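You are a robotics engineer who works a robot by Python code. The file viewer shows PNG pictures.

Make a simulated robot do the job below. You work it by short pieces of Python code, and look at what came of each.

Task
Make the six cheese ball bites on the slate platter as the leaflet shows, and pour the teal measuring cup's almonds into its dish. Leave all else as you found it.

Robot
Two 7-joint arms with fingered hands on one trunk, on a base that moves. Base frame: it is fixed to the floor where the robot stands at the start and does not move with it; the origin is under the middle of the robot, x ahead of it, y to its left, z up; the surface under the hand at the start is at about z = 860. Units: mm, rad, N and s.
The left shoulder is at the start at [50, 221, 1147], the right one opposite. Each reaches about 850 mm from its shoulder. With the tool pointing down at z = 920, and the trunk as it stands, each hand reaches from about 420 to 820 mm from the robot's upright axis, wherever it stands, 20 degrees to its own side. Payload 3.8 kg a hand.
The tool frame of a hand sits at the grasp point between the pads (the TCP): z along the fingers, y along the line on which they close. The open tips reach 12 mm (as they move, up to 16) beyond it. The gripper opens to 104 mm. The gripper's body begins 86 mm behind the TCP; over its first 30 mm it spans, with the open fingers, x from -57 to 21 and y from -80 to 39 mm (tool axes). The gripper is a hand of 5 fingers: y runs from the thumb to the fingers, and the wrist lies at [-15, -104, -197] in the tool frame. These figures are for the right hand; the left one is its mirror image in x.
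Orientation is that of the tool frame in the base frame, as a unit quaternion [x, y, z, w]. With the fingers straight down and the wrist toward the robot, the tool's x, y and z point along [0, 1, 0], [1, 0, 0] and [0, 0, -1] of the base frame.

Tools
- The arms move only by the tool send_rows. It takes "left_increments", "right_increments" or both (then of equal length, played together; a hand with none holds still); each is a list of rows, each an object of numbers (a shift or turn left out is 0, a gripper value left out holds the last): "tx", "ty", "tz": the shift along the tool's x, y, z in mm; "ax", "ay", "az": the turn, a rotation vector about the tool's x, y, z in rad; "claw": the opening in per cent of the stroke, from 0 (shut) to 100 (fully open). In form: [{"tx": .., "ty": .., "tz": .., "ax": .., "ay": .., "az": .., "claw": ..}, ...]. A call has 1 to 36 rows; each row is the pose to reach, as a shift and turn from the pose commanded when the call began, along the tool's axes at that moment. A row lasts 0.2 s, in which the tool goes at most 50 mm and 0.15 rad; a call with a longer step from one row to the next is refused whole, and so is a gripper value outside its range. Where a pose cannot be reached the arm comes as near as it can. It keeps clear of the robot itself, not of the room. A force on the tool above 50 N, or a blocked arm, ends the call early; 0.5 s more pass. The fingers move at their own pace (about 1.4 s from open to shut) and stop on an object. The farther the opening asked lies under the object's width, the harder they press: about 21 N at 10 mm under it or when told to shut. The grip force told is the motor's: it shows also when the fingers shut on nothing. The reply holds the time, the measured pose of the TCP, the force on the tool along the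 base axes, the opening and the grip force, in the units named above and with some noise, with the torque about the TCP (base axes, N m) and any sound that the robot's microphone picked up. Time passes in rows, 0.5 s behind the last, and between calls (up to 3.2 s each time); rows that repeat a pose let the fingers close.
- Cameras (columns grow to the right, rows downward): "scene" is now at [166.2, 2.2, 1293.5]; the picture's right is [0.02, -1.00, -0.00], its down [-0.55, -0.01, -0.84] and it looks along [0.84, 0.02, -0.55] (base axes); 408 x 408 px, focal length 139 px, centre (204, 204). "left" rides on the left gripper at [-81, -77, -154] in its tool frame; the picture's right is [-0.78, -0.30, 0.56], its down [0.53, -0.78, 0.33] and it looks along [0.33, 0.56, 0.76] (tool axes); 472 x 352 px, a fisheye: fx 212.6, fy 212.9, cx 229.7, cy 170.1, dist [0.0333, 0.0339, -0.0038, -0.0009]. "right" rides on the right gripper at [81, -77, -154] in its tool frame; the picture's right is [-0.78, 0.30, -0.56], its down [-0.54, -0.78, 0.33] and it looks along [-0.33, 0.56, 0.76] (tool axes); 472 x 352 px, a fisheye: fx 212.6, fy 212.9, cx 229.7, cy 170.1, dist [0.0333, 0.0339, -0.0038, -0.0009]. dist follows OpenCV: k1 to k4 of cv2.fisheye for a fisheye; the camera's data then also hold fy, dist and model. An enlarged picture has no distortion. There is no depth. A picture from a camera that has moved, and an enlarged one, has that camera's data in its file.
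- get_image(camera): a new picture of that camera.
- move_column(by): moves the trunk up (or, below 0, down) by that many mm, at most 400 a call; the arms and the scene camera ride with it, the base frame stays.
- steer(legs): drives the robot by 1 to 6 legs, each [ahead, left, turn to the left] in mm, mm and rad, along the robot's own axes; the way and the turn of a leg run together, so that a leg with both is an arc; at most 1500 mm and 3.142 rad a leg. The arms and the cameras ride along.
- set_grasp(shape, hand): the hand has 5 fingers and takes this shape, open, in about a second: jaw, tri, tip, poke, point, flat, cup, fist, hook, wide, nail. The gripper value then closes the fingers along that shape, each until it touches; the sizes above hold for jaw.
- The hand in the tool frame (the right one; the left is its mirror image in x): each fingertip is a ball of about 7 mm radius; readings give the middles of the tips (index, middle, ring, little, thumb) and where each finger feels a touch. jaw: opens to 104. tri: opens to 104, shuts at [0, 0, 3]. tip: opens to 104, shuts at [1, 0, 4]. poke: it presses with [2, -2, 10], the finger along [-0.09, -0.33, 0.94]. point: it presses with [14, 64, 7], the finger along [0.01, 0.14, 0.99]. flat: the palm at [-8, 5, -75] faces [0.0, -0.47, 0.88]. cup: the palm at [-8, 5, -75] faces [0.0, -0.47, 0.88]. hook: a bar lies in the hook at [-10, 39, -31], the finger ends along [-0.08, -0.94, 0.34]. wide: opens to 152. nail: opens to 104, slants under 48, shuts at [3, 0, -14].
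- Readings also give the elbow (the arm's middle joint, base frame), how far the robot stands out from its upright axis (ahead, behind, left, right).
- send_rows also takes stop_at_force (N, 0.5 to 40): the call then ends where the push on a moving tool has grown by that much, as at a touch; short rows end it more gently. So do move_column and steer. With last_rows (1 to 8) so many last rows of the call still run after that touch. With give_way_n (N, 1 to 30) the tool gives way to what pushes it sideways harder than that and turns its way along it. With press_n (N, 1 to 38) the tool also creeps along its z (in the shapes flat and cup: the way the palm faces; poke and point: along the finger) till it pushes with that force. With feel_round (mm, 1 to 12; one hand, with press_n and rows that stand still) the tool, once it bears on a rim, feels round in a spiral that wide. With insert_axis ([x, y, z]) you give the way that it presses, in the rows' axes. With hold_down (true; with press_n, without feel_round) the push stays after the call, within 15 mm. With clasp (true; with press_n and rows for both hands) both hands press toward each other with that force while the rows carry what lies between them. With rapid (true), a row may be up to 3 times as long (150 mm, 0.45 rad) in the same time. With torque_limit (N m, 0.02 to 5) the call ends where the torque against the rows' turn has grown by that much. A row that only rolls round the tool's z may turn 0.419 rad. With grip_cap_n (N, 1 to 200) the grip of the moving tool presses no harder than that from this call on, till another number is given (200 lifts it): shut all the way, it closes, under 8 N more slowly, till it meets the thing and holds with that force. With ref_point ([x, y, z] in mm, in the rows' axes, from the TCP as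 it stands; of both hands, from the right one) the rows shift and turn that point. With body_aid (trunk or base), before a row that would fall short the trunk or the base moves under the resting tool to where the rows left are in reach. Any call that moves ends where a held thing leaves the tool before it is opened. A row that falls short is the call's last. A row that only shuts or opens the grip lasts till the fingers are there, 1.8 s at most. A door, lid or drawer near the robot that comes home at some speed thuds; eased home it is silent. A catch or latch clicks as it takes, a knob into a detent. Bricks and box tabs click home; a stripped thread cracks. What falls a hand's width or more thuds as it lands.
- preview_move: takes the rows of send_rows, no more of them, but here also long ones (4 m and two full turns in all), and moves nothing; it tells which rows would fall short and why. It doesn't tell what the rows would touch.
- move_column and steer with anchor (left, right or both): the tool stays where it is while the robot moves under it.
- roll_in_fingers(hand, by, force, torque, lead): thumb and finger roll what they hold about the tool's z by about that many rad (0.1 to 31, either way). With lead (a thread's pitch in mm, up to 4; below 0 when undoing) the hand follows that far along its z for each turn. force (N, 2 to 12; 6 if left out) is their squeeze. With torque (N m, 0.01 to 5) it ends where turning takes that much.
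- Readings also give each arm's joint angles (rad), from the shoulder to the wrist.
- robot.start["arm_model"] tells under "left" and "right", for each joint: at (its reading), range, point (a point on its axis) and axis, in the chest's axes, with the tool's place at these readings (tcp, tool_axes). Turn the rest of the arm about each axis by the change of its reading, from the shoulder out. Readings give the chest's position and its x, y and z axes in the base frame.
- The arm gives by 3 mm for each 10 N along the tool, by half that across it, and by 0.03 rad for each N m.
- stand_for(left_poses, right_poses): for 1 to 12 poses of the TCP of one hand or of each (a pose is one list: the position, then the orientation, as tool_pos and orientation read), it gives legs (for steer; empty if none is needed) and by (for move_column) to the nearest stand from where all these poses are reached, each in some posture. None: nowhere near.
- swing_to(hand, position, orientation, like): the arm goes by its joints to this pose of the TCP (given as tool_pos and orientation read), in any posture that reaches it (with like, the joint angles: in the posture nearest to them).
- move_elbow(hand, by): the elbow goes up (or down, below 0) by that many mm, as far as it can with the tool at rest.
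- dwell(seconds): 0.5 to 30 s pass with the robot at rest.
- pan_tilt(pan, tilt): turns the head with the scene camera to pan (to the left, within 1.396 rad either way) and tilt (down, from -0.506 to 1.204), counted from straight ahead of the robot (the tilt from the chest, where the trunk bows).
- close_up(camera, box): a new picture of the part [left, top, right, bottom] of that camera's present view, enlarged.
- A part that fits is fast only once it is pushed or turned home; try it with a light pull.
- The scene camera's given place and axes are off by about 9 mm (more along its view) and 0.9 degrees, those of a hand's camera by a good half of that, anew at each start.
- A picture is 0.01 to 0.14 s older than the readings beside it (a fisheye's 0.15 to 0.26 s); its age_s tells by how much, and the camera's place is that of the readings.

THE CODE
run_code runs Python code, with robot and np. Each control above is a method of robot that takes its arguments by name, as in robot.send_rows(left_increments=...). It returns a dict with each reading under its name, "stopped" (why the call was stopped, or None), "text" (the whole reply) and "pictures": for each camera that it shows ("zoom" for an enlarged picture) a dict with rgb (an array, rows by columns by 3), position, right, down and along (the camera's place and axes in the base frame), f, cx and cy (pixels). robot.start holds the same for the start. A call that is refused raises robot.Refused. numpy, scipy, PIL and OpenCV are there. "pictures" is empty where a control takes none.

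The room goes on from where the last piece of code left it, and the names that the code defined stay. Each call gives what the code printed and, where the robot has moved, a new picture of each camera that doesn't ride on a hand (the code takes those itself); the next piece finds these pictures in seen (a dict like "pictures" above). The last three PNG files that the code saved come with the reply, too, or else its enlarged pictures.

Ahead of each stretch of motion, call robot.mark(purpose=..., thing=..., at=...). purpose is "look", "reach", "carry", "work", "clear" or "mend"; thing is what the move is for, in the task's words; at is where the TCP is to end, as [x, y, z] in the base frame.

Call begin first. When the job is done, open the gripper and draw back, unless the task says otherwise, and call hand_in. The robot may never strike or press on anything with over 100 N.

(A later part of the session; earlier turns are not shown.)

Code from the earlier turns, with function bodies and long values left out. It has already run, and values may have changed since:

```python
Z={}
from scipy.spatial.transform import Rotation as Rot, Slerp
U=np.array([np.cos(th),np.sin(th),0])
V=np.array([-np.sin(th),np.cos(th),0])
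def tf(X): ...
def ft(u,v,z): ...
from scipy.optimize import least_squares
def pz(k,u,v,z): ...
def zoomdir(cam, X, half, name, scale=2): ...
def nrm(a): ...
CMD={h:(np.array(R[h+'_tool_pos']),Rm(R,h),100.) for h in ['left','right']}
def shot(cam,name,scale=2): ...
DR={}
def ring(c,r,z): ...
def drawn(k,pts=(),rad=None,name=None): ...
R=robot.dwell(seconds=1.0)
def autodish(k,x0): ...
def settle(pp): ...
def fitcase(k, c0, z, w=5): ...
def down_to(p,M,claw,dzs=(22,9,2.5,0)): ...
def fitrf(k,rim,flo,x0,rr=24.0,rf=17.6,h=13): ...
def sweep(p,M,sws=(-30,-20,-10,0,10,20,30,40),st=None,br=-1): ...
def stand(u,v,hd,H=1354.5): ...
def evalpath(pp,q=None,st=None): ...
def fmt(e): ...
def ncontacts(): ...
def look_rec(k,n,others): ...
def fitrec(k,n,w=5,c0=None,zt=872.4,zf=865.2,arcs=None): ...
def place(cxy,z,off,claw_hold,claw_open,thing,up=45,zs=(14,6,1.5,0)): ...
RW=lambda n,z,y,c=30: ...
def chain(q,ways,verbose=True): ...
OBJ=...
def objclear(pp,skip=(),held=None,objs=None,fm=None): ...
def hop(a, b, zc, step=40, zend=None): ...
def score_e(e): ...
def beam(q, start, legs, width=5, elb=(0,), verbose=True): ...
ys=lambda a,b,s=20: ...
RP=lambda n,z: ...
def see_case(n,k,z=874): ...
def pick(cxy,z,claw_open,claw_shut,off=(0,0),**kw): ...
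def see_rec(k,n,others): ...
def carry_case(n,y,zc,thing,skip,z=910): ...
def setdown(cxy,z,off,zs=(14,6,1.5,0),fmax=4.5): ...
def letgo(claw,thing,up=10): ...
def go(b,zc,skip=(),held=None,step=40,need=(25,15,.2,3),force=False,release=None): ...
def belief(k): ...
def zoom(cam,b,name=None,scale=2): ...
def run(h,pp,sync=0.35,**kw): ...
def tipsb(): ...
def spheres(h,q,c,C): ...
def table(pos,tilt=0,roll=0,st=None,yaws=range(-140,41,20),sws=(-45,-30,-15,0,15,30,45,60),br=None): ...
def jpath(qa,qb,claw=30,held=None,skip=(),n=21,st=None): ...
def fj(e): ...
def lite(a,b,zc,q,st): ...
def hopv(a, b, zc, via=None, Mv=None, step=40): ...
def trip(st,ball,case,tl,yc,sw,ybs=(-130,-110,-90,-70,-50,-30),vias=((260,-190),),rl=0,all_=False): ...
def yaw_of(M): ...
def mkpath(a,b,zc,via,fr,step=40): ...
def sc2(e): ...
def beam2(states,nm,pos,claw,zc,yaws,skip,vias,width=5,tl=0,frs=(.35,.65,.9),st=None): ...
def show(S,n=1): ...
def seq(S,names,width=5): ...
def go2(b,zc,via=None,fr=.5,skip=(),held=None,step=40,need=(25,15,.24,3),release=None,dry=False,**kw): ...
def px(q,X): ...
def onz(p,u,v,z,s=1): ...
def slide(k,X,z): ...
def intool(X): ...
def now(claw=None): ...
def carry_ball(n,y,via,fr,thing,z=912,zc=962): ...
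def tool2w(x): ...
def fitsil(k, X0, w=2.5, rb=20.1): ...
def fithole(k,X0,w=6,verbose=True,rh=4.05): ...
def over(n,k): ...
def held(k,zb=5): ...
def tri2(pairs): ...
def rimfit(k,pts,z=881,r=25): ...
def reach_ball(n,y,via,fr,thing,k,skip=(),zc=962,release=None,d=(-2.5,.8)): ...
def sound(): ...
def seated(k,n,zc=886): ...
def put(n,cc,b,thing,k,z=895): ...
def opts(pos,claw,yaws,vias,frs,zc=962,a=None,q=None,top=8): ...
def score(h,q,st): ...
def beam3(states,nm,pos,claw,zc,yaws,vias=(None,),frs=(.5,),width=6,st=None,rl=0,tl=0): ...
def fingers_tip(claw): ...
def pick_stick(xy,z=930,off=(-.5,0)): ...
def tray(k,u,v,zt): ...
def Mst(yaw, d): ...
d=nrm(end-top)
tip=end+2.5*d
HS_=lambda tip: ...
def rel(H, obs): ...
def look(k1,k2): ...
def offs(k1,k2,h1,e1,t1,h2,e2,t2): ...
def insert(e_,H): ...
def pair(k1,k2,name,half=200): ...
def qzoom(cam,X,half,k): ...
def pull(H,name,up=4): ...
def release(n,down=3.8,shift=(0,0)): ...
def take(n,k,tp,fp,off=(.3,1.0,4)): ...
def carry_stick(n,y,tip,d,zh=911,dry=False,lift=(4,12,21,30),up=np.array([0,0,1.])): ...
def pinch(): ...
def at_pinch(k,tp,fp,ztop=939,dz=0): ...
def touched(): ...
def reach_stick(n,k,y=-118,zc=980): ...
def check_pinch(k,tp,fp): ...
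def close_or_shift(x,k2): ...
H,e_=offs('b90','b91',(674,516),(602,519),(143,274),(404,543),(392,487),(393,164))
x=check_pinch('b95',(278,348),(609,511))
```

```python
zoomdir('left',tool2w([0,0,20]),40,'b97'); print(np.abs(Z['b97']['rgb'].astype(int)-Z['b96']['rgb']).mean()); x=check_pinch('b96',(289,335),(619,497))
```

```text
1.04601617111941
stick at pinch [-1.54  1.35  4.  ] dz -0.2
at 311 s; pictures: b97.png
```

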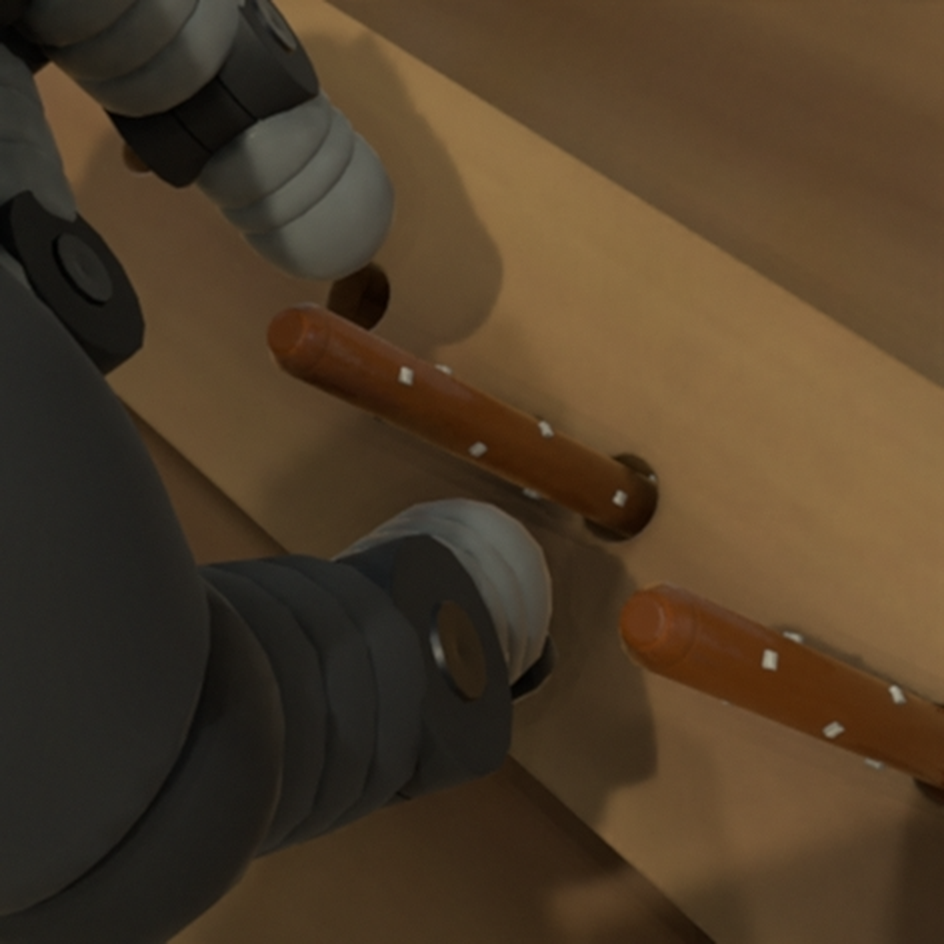

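```python
p0,M,_=CMD['left']; run('left',[(p0,M,0)],sync=0,grip_cap_n=5)
if touched():
    OBJ.pop('s2',None)
    if carry_stick('b1',-50,tip+[1.0,0,0],d): look('b98','b99')
else: zoomdir('left',tool2w([0,0,20]),40,'b98')
```

```text
t=312.0 stop=None tcp [ 312.8  -377.47  929.1 ] err [-0.35 -0.83 -0.23] rot [ 1.64 -2.33  0.79] yaw -124.9 F [0.4, 0.7, 0.8] w 1.4 g 5.1 sw 7 clr [ 40.15 218.44] q [0.33, 1.27, -0.76, 1.37, 2.15, -1.2, -1.84] H 1359.9
    left_touch : [[-1.5, 1.1, 4.1], None, None, None, [0.1, -5.6, 3.3]]
plan leaf 41 wall 41 jm 0.57 dq 0.12 sw -2 n 16 j4 0.88 q [0.6, 1.18, -0.76, 0.88, 2.03, -0.76, -0.97] (np.float64(12.6), 'Bf1', 7, 17)
t=315.5 stop=None tcp [ 543.67 -310.13  976.9 ] err [ 0.08  1.15 -0.7 ] rot [-3.34  3.   -0.49] yaw -49.9 F [0.9, -0.3, -0.2] w 0.9 g 5.1 sw -4 clr [147.77  41.93] q [0.57, 1.18, -0.71, 0.88, 2.0, -0.78, -0.96] H 1359.9
    left_touch : [[-0.7, 1.4, 4.2], None, None, None, [-0.1, -5.5, 4.0]]
at 316 s; pictures: scene, b98.png, b99.png
```

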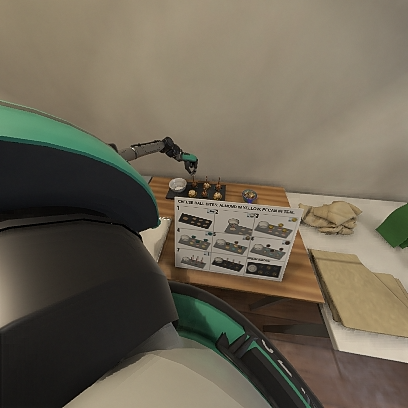

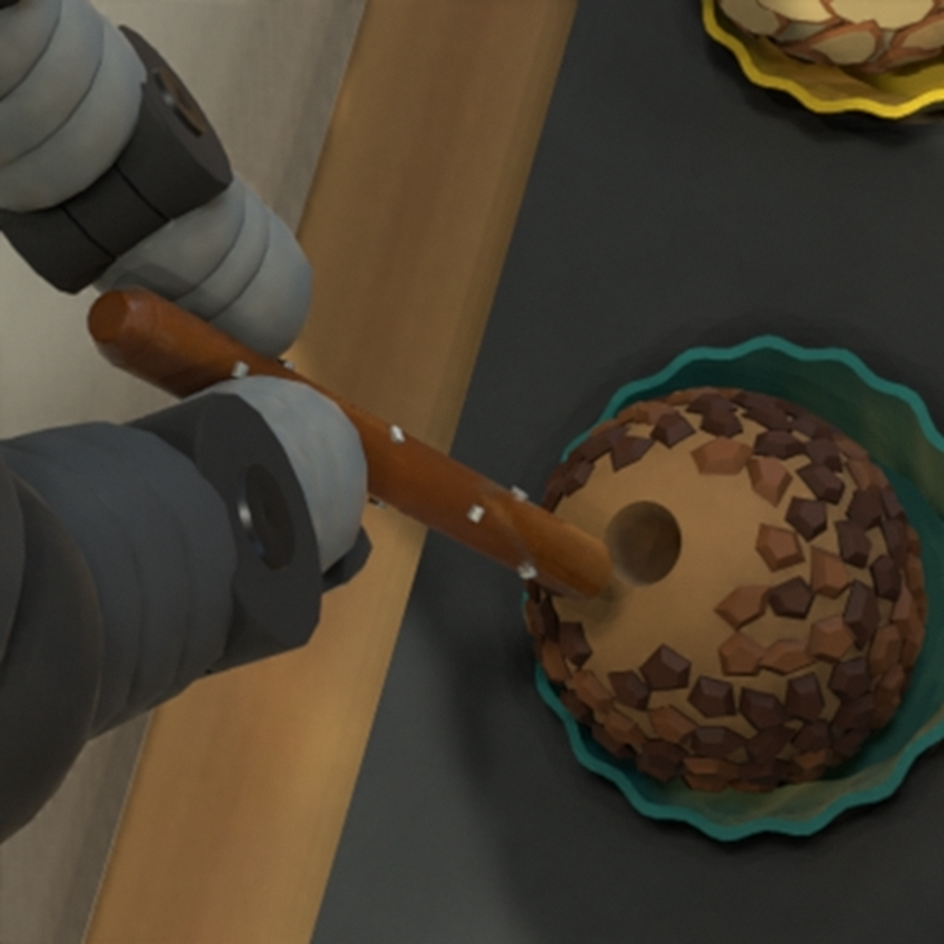

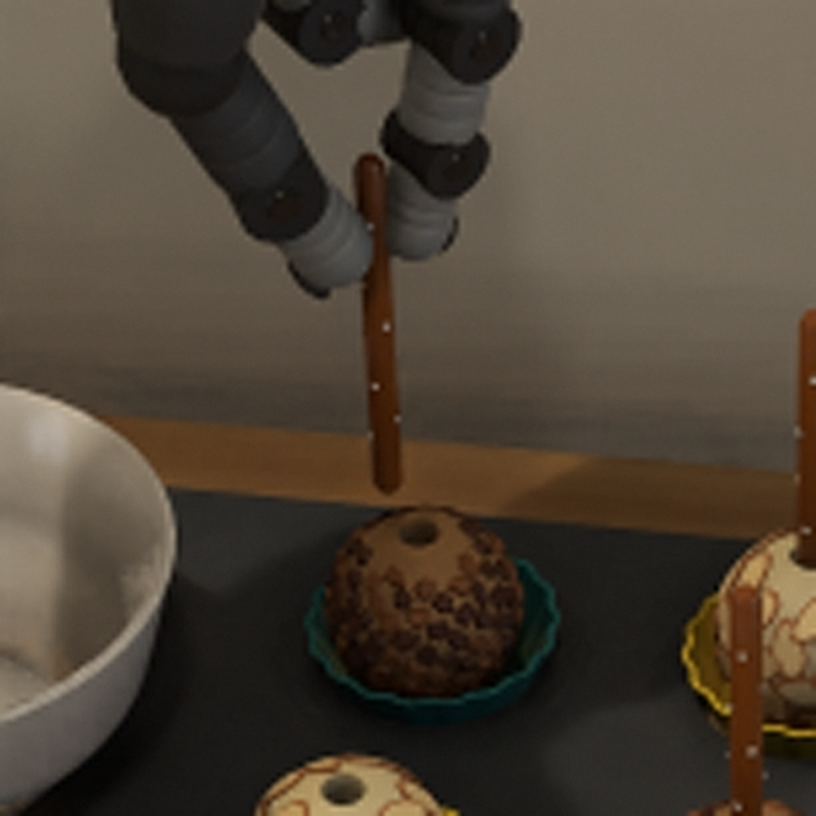

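```python
def holding(): return len([t for t in (R.get('left_touch') or []) if t])>=2
H,e_=offs('b98','b99',(643,543),(583,568),(109,319),(418,531),(387,481),(370,162))
ok,dep=insert(e_,H); print(ok)
zoomdir('left',H+[0,0,22],40,'c00')
if ok and holding(): pull(H,'c01',up=4.5)
else: zoomdir('scene',H+[0,0,15],12,'c01')
```

```text
hole [ 543.86 -315.39  904.2 ] one view [0.34 4.63 9.08] two views [-1.9   5.03 13.22] 0.1 lean [ 1.31 -0.52] len 71.4 0.44
t=318.2 stop=stopped in row 11 (left hand): the force on the tool changed by as much as was asked; the commanded pose now lies on the row's line, as far along as the tool got tcp [ 544.35 -317.57  949.  ] err [0. 0. 0.] rot [0. 0. 0.] yaw -50.1 F [0.3, 0.8, 1.1] w 1.7 g 4.9 sw -3 clr [128.78  39.69] q [0.62, 1.12, -0.78, 0.8, 2.05, -0.75, -1.03] H 1357.6
    left_touch : [[-0.3, 1.5, 4.5], None, None, None, [-0.6, -4.5, 2.6]]
    heard : snap
   > heard: snap
   > stopped in row 11 (left hand): the force on the tool changed by as much as was asked; the commanded pose now lies on the row's line, as far along as the tool got
depth 19.284572662700747
True
t=319.0 stop=None tcp [ 543.98 -316.57  953.5 ] err [-0.37  1.    0.  ] rot [0. 0. 0.] yaw -50.1 F [0.2, 0.0, 0.5] w 1.7 g 5.3 sw -3 clr [131.05  40.13] q [0.62, 1.13, -0.78, 0.81, 2.05, -0.75, -1.02] H 1357.6
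    left_touch : [[0.5, 1.1, 4.2], None, None, None, [-0.5, -5.6, 2.5]]
at 319 s; pictures: scene, c00.png, c01.png
```

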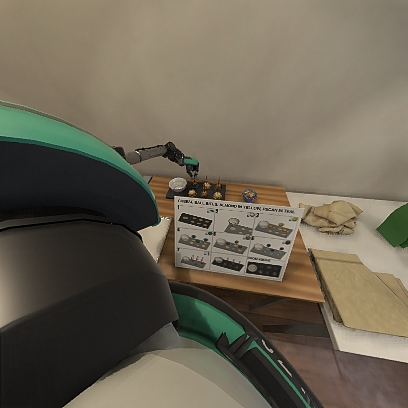

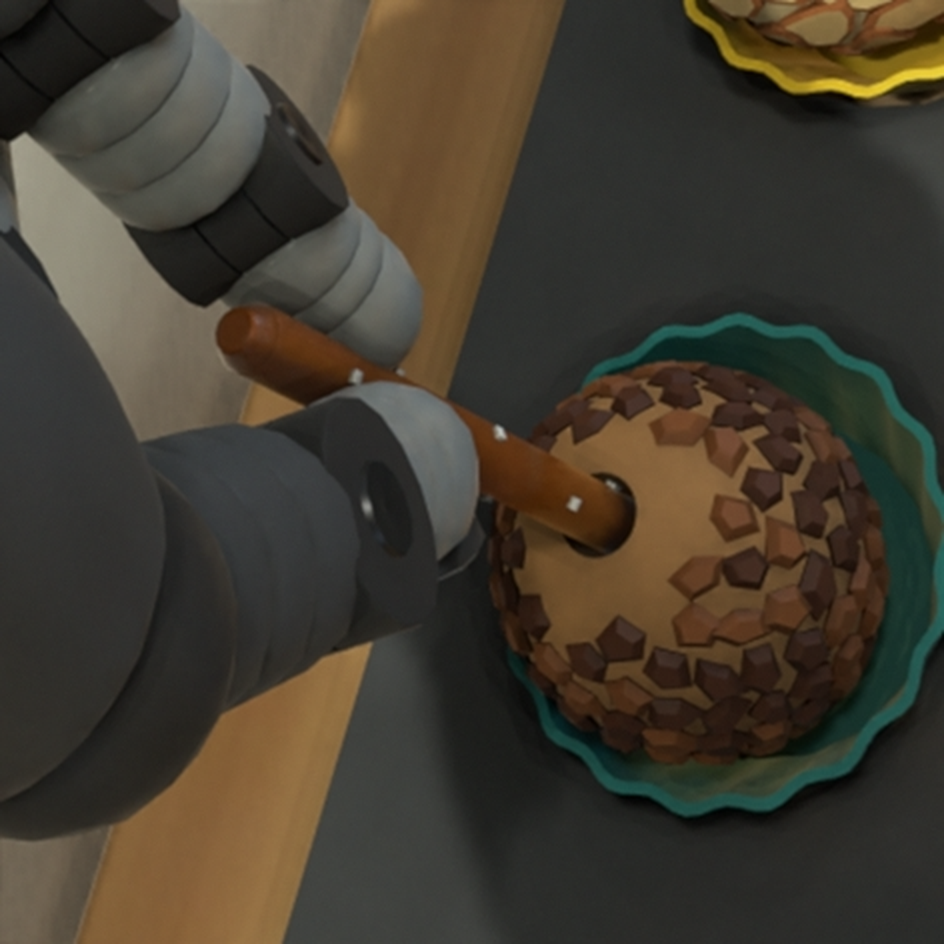

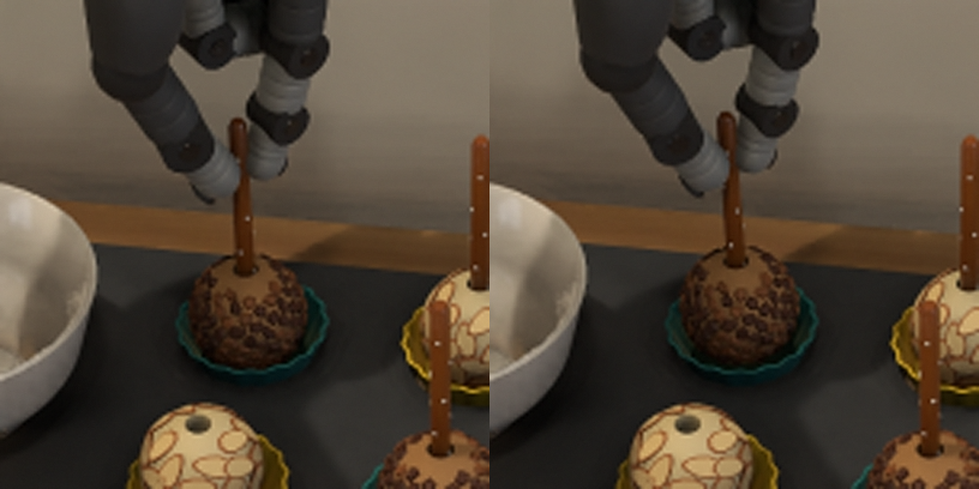

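```python
release('b1',down=3.9,shift=(0,-.5)); DS=np.array([-2.6,-.3]); reach_stick('s1','c02',y=-108)
```

```text
t=320.9 stop=None tcp [ 543.62 -316.97  956.  ] err [-0.73  1.1  -1.6 ] rot [0. 0. 0.] yaw -50.1 F [-0.6, 0.1, -0.8] w 23.0 g 0.0 sw -3 clr [135.26  41.16] q [0.61, 1.14, -0.78, 0.84, 2.04, -0.75, -1.0] H 1357.6
plan leaf 54 wall 43 jm 0.37 dq 0.12 sw 23 n 15 j4 0.91 q [0.14, 1.47, -0.76, 1.47, 2.45, -0.94, -1.83] (np.float64(38.2), 'Sf2', 1, 11)
t=324.0 stop=None tcp [ 315.93 -338.07  928.6 ] err [-0.75 -0.42 -1.27] rot [ 0.1  -3.36  5.83] yaw -107.7 F [0.4, -0.5, -0.1] w 22.9 g 0.1 sw 23 clr [ 53.51 248.76] q [0.09, 1.47, -0.71, 1.47, 2.44, -0.93, -1.84] H 1357.6
at 324 s; pictures: scene, c02.png
```

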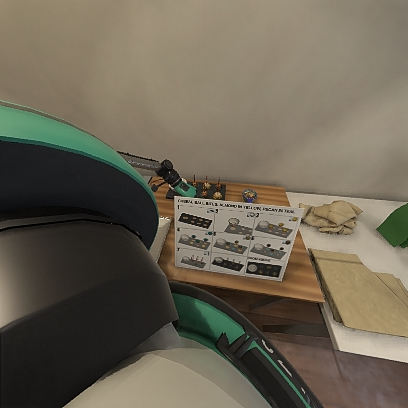

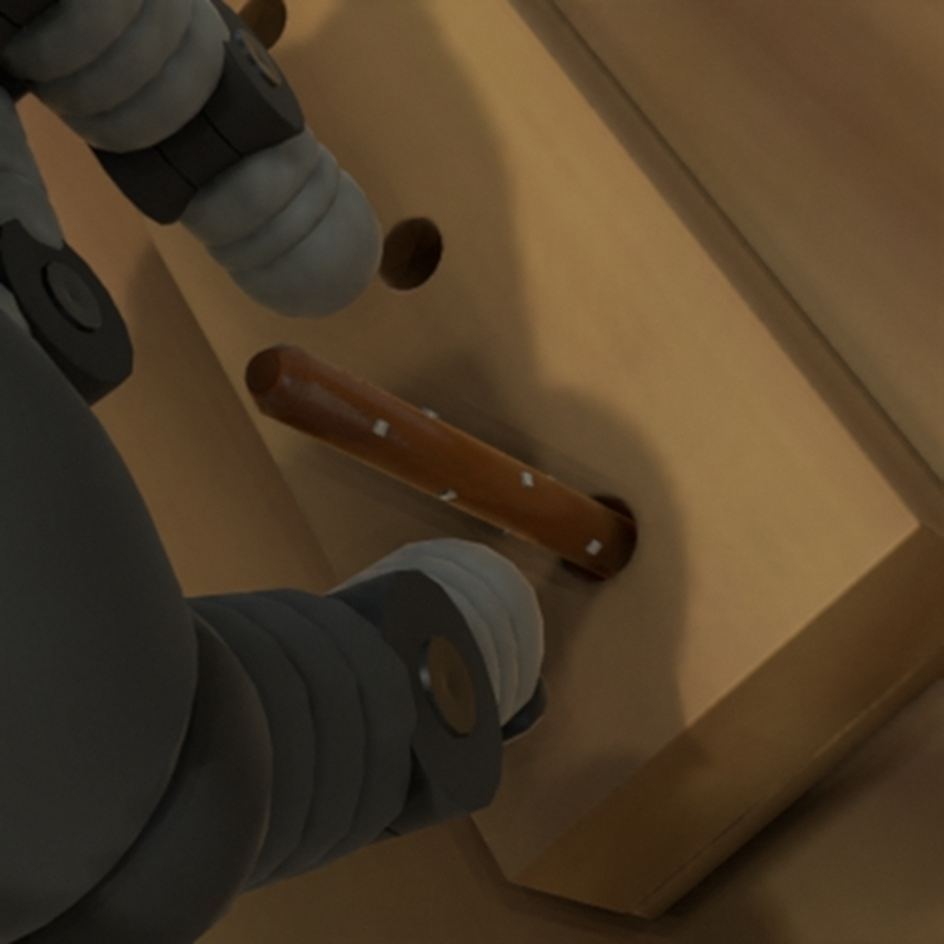

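```python
x=check_pinch('c02',(263,374),(597,538))
if close_or_shift(x,'c03'):
    OBJ.pop('s1',None)
    if carry_stick('f1',-62,tip+[1.2,-1.5,0],d): look('c03','c04')
```

```text
stick at pinch [-0.5   1.41  4.  ] dz -0.7
t=325.7 stop=None tcp [ 316.07 -337.7   929.1 ] err [-0.35  0.1  -0.32] rot [ 2.07 -2.48  4.4 ] yaw -107.7 F [-0.4, 0.0, 1.6] w 0.0 g 3.0 sw 23 clr [ 53.83 248.81] q [0.09, 1.47, -0.71, 1.47, 2.45, -0.93, -1.84] H 1357.6
    left_touch : [[-0.7, -0.3, 4.1], None, None, None, [0.1, -5.8, 4.4]]
plan leaf 54 wall 115 jm 0.29 dq 0.13 sw 13 n 13 j4 1.23 q [0.25, 1.41, -0.64, 1.23, 2.29, -0.69, -1.15] (np.float64(29.5), 'cf1', 8, 17)
t=328.8 stop=None tcp [ 469.38 -312.25  976.2 ] err [-0.88  0.94 -1.53] rot [-1.18 -5.92 -0.27] yaw -62.0 F [-0.2, -0.5, 0.7] w 0.0 g 3.5 sw 13 clr [131.91 114.59] q [0.24, 1.41, -0.64, 1.23, 2.3, -0.69, -1.16] H 1357.6
    left_touch : [[0.2, 0.2, 4.1], None, None, None, [-0.5, -6.3, 4.2]]
at 329 s; pictures: scene, c03.png, c04.png
```

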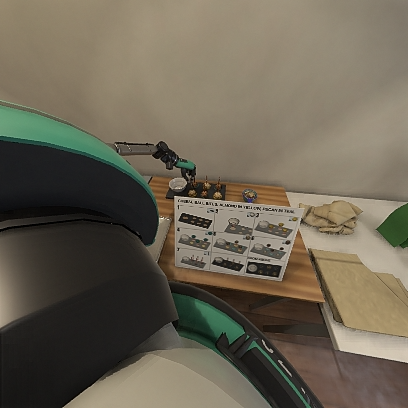

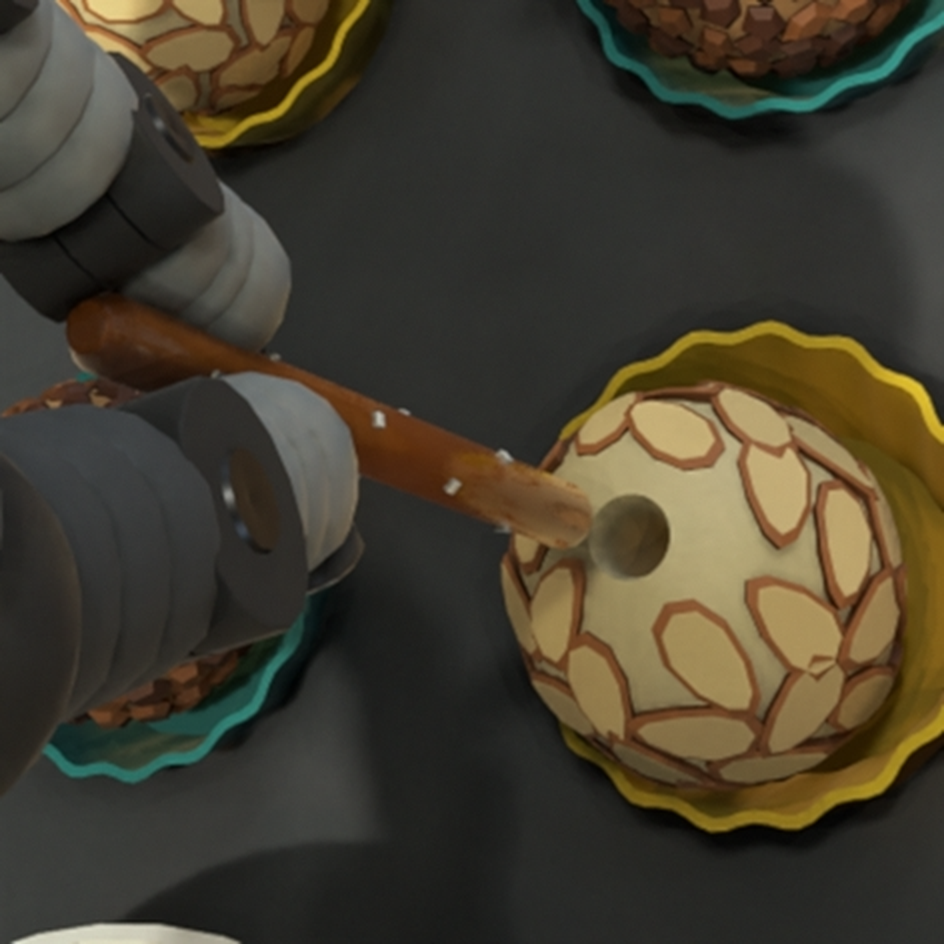

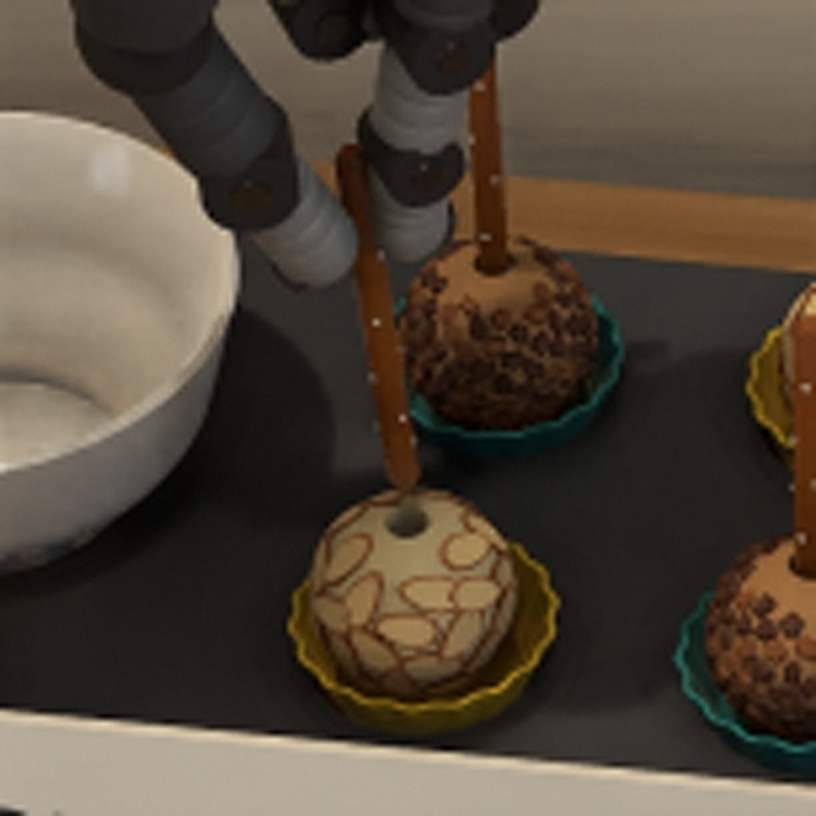

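```python
H,e_=offs('c03','c04',(629,536),(563,515),(87,329),(406,521),(404,476),(351,153))
k='c03'; DR[k]=[]; c=slide(k,fitsil(k,ft(*pz(k,704,585,886)),rb=19.3,w=1.5),886); print('hole-ball',(tf(H)-tf(c))[:2])
rr=rimfit('c03',[(620,382),(690,337),(768,327),(850,342),(917,395),(630,800),(712,826),(795,825),(875,793),(565,735)]); print('case',rr,'ball-case',tf(c)[:2]-rr[:2],'hole-case',tf(H)[:2]-rr[:2])
```

```text
hole [ 467.89 -316.64  904.2 ] one view [2.39 0.23 8.92] two views [2.4  0.23 8.87] 0.02 lean [1.1  3.41] len 72.1 0.15
hole-ball [-0.45 -0.13]
case [ 466.51 -318.84   24.94] ball-case [1.82 2.32] hole-case [1.37 2.19]
at 329 s; pictures: none, as the robot has not moved
```

```python
p0,M,cl=CMD['left']; axs=nrm(np.radians(1.1)*U+np.radians(3.41)*V+[0,0,1]); c_=np.cross(axs,[0,0,1.]); Rr=Rot.from_rotvec(c_/np.linalg.norm(c_)*np.arcsin(np.linalg.norm(c_)))
E=H+e_[0]*U+e_[1]*V+[0,0,e_[2]]; s=-e_[0]*U-e_[1]*V; g=e_[2]-2.5
def at(f,dd): Rf=Rot.from_rotvec(Rr.as_rotvec()*f).as_matrix(); return (E+s*f+Rf@(p0-E)-[0,0,dd],Rf@M,0)
robot.mark(purpose='work',thing='pretzel stick',at=at(1,g+20)[0].tolist())
pp=[at(.7,g*.2),at(1,g*.5),at(1,g*.8)]+[at(1,g+x_) for x_ in (1.5,5,9,13,16,18.5,21,23.5,26,28)]
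run('left',pp,sync=0,stop_at_force=2.6); ok='snap' in R['text']; print(ok,'depth',p0[2]-R['left_tool_pos'][2]-g)
zoomdir('left',H+[0,0,22],40,'c05')
if ok and holding(): pull(H,'c06',up=4.5)
else: zoomdir('scene',H+[0,0,15],12,'c06')
```

```text
t=331.8 stop=stopped in row 12 (left hand): the force on the tool changed by as much as was asked; the commanded pose now lies on the row's line, as far along as the tool got tcp [ 468.26 -316.    948.9 ] err [0. 0. 0.] rot [0. 0. 0.] yaw -62.1 F [0.2, 0.0, 1.2] w 0.0 g 3.0 sw 12 clr [118.07 118.21] q [0.26, 1.36, -0.67, 1.24, 2.17, -0.63, -1.1] H 1357.6
    left_touch : [[0.0, -0.1, 3.5], None, None, None, [-0.2, -6.3, 4.5]]
    heard : snap
   > heard: snap
   > stopped in row 12 (left hand): the force on the tool changed by as much as was asked; the commanded pose now lies on the row's line, as far along as the tool got
True depth 21.900229607926505
t=332.7 stop=None tcp [ 467.32 -315.1   951.9 ] err [-0.94  0.9  -1.5 ] rot [0. 0. 0.] yaw -62.1 F [1.4, 0.2, -0.6] w 0.0 g 2.8 sw 12 clr [118.3  118.73] q [0.25, 1.38, -0.67, 1.25, 2.18, -0.63, -1.1] H 1357.6
    left_touch : [[0.0, 0.4, 3.1], None, None, None, [-0.6, -5.6, 4.3]]
at 333 s; pictures: scene, c05.png, c06.png
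```

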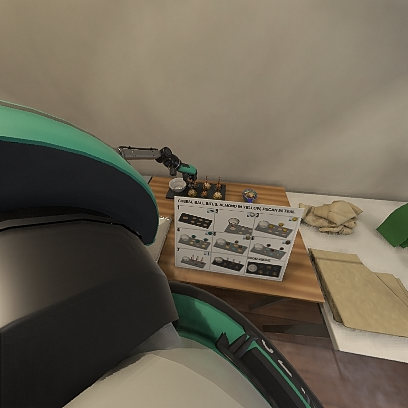

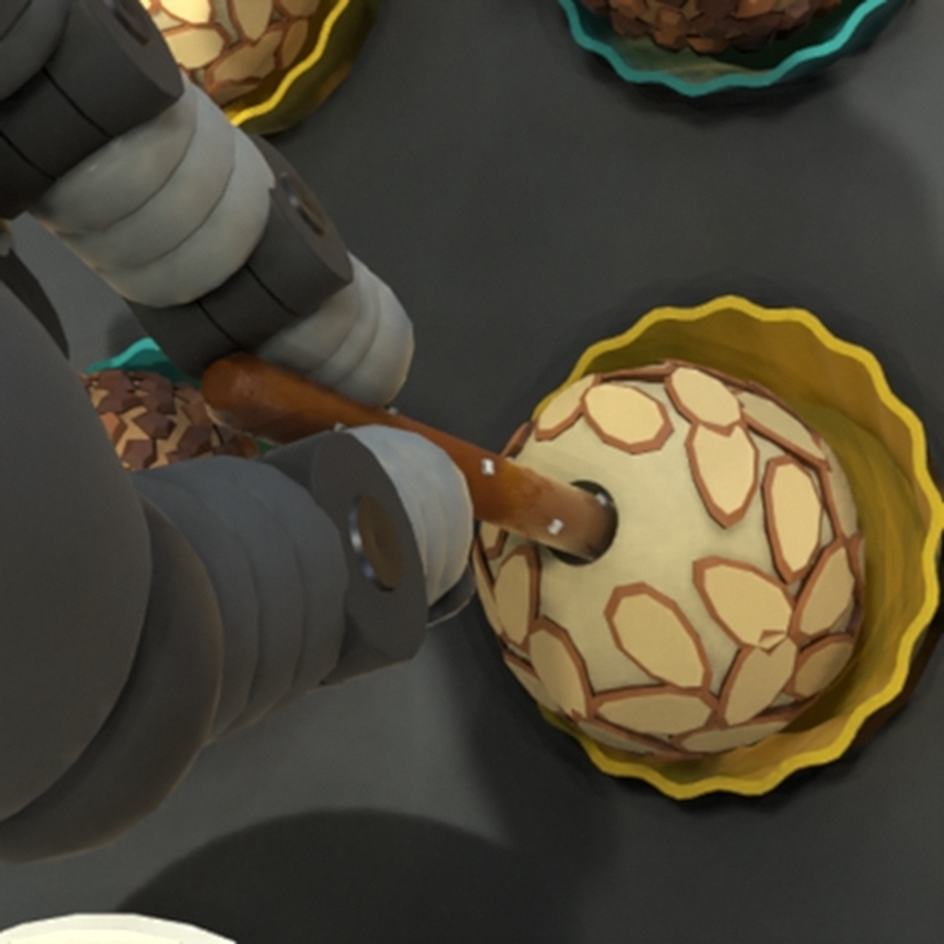

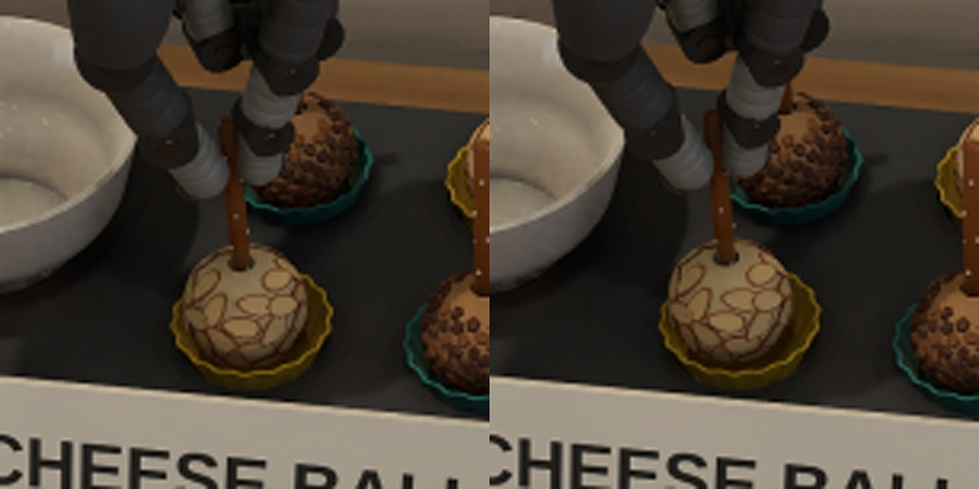

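```python
p1,M,cl=CMD['left']; s=-1.2*U-2.8*V; pd=p1+s-[0,0,3.6]; robot.mark(purpose='clear',thing='pretzel stick',at=(pd+[0,0,34]).tolist())
run('left',[(p1+s,M,0),(pd,M,0),(pd,M,26),(pd+[0,0,9],M,26),(pd+[0,0,25],M,30),(pd+[0,0,33],M,30),(pd+[0,0,34],M,30)],sync=0); OBJ['Sf1']=(467,-317,3.5,961)
zoomdir('left',H+[0,0,10],40,'c07'); zoom('scene',[178,166,234,208],'c08',2); shot('left','c09')
```

```text
t=335.5 stop=None tcp [ 465.93 -319.28  984.3 ] err [-1.13 -0.48  0.5 ] rot [0. 0. 0.] yaw -62.1 F [-0.9, -0.6, -0.3] w 31.1 g 0.2 sw 14 clr [119.69 120.34] q [0.24, 1.46, -0.65, 1.34, 2.18, -0.63, -1.03] H 1357.6
at 336 s; pictures: scene, c07.png, c08.png, c09.png
```

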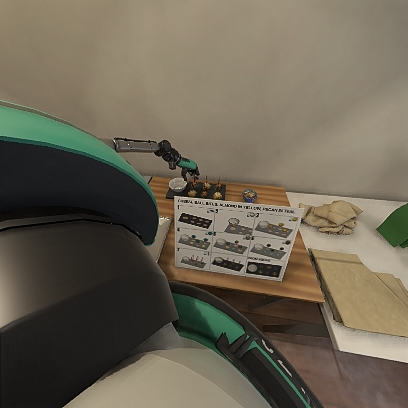

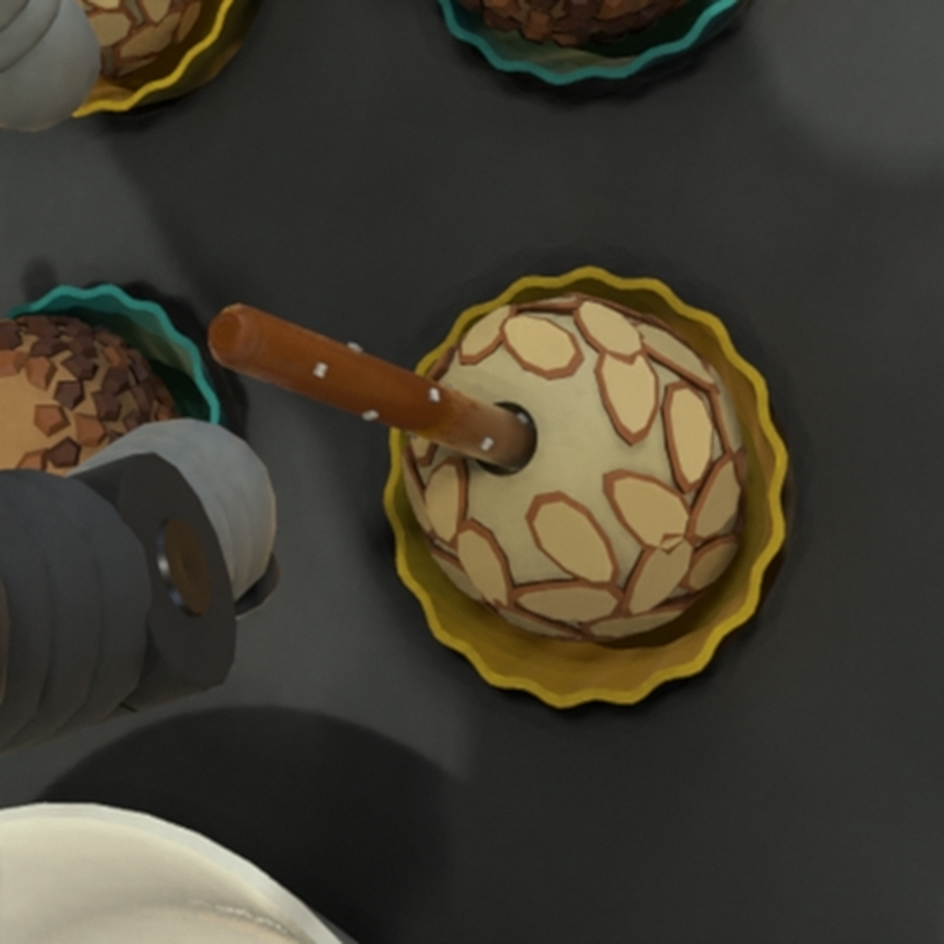

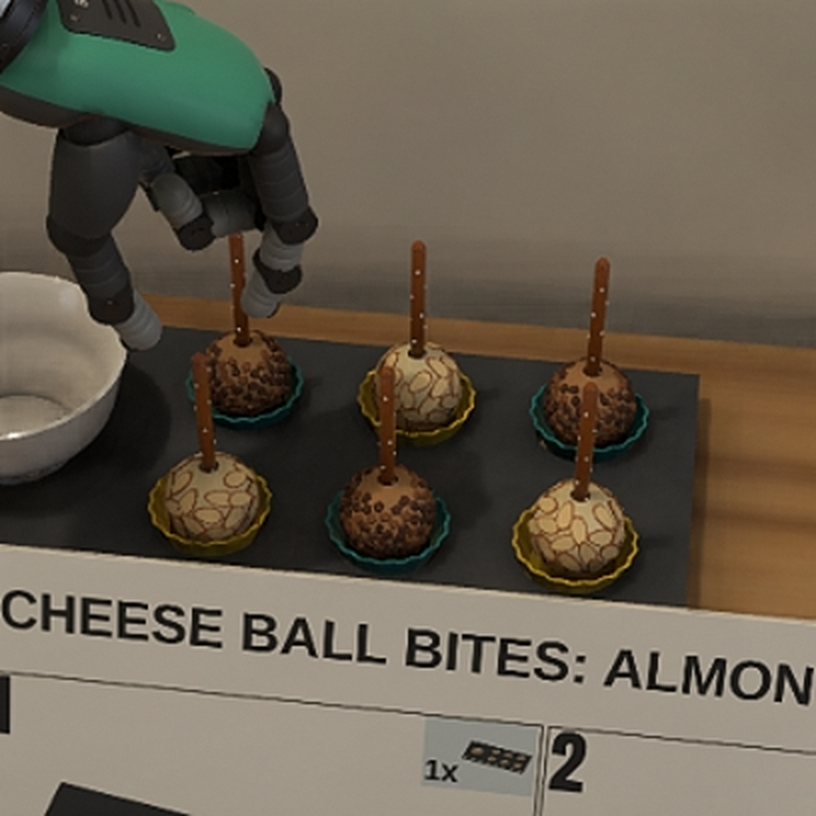

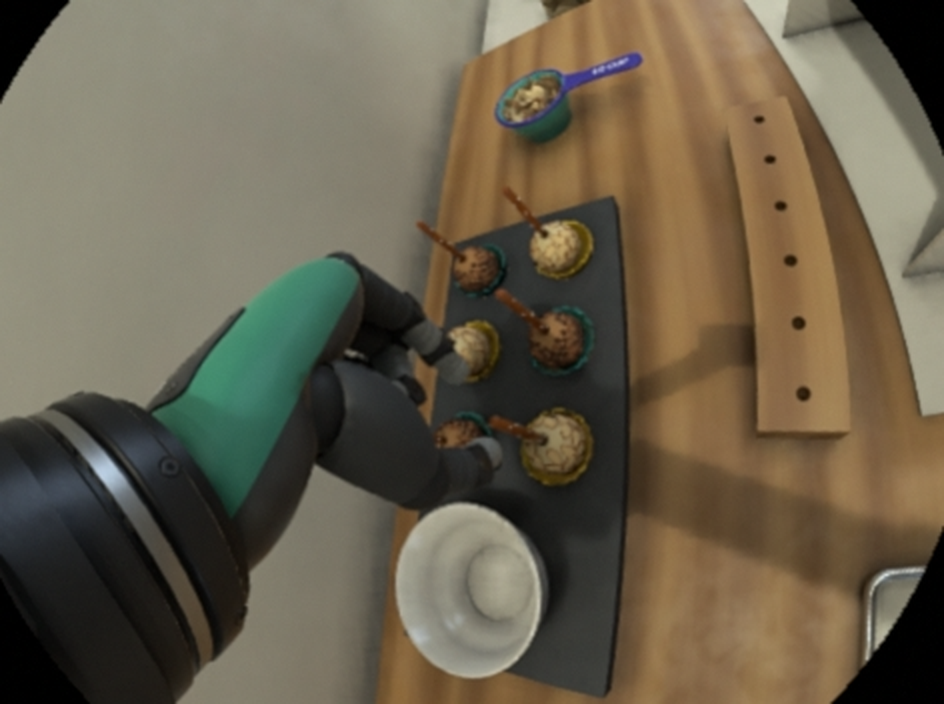

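```python
zoomdir('left',ft(465,-648,885),42,'c10'); zoomdir('scene',ft(480,-648,885),12,'c11'); zoomdir('left',ft(504.6,-222.8,905),58,'c12')
```

```text
at 336 s; pictures: c10.png, c11.png, c12.png
```

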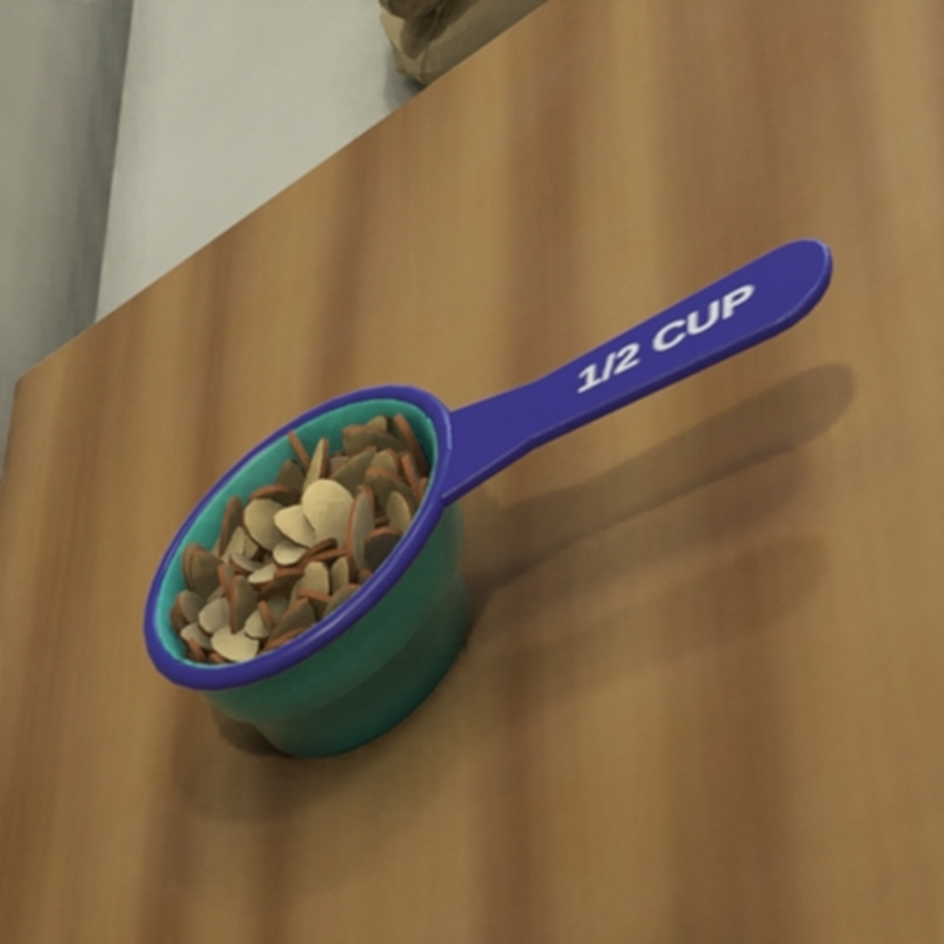

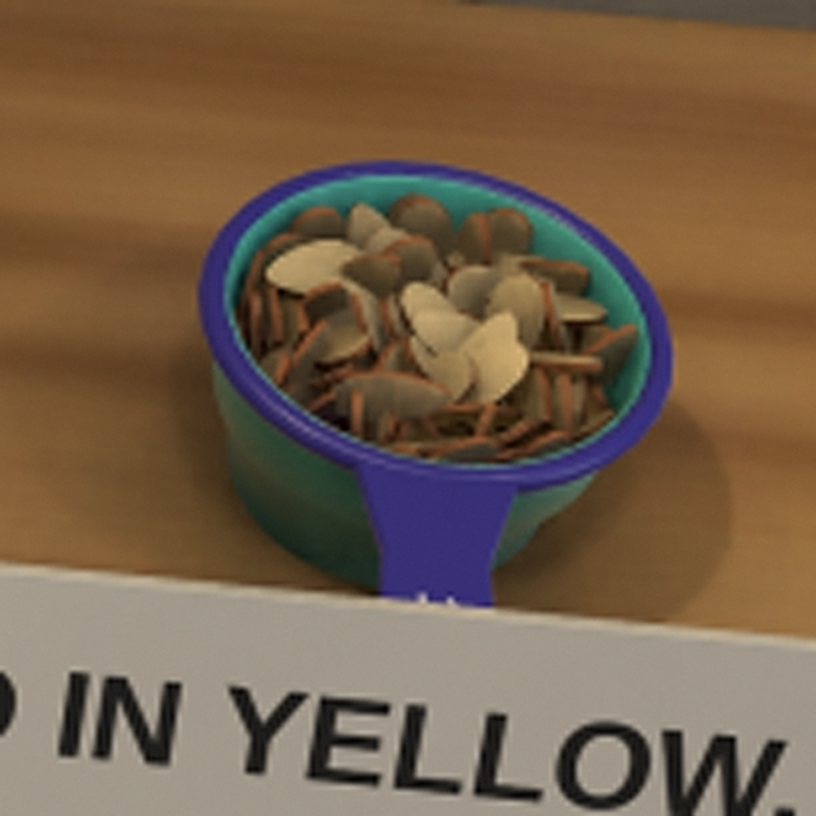

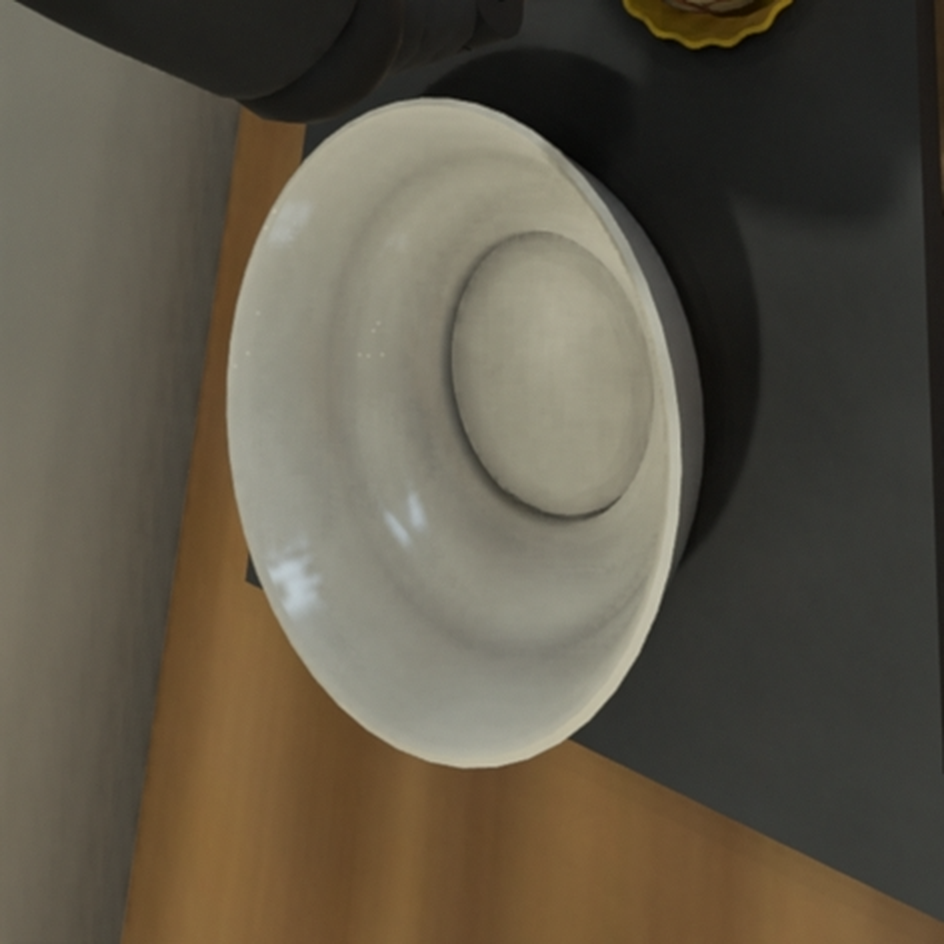

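```python
def fitring(k,pts,x0):
    # horizontal circle of free centre and radius at height z
    E=np.array([pz(k,u,v,x0[2])[:2] for u,v in pts]); s=least_squares(lambda x:np.linalg.norm(E-x[:2],axis=1)-x[2],[*x0[:2],40]); return s.x.round(1),s.fun.std().round(2)
inner10=[(385,399),(425,412),(437,455),(425,505),(385,565),(320,622),(250,659),(195,668),(165,645),(158,610),(175,560),(215,500),(275,445),(335,410)]
inner11=[(395,175),(480,189),(570,235),(630,300),(650,360),(620,425),(560,455),(470,466),(380,450),(290,400),(238,340),(223,290),(255,220),(320,185)]
for z in (898,900.5,903): print(z,fitring('c10',inner10,(490,-648,z)),fitring('c11',inner11,(490,-648,z)))
print('handle end',pz('c10',828,258,900),'root',pz('c10',450,412,899),pz('c10',445,502,899))
dishrim=[(430,98),(520,122),(590,195),(650,300),(680,450),(665,600),(610,705),(540,755),(470,768),(380,740),(300,660),(245,530),(227,400),(245,280),(300,170),(360,115)]
for z in (919,920.5): print('dish',z,fitring('c12',dishrim,(505,-222,z)))
c0=fitring('c10',inner10,(490,-648,900.5))[0][:2]
DR['c10']=[ring(c0,r,z) for r,z in ((41.7,898),(38,880),(33,877),(30,859))]; drawn('c10')
```

```text
898 (array([ 492.4, -655.2,   37.4]), np.float64(0.33)) (array([ 493.7, -648.1,   36.9]), np.float64(0.47))
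900.5 (array([ 490.9, -651.2,   37.1]), np.float64(0.33)) (array([ 491.1, -647.3,   36.7]), np.float64(0.47))
903 (array([ 489.4, -647.2,   36.7]), np.float64(0.33)) (array([ 488.4, -646.6,   36.6]), np.float64(0.47))
handle end [ 374.61 -645.03  900.  ] root [ 452.07 -664.85  899.  ] [ 452.84 -635.67  899.  ]
dish 919 (array([ 504.3, -223.8,   52.5]), np.float64(0.46))
dish 920.5 (array([ 503.2, -224.2,   52.2]), np.float64(0.46))
at 336 s; pictures: c10.png
```

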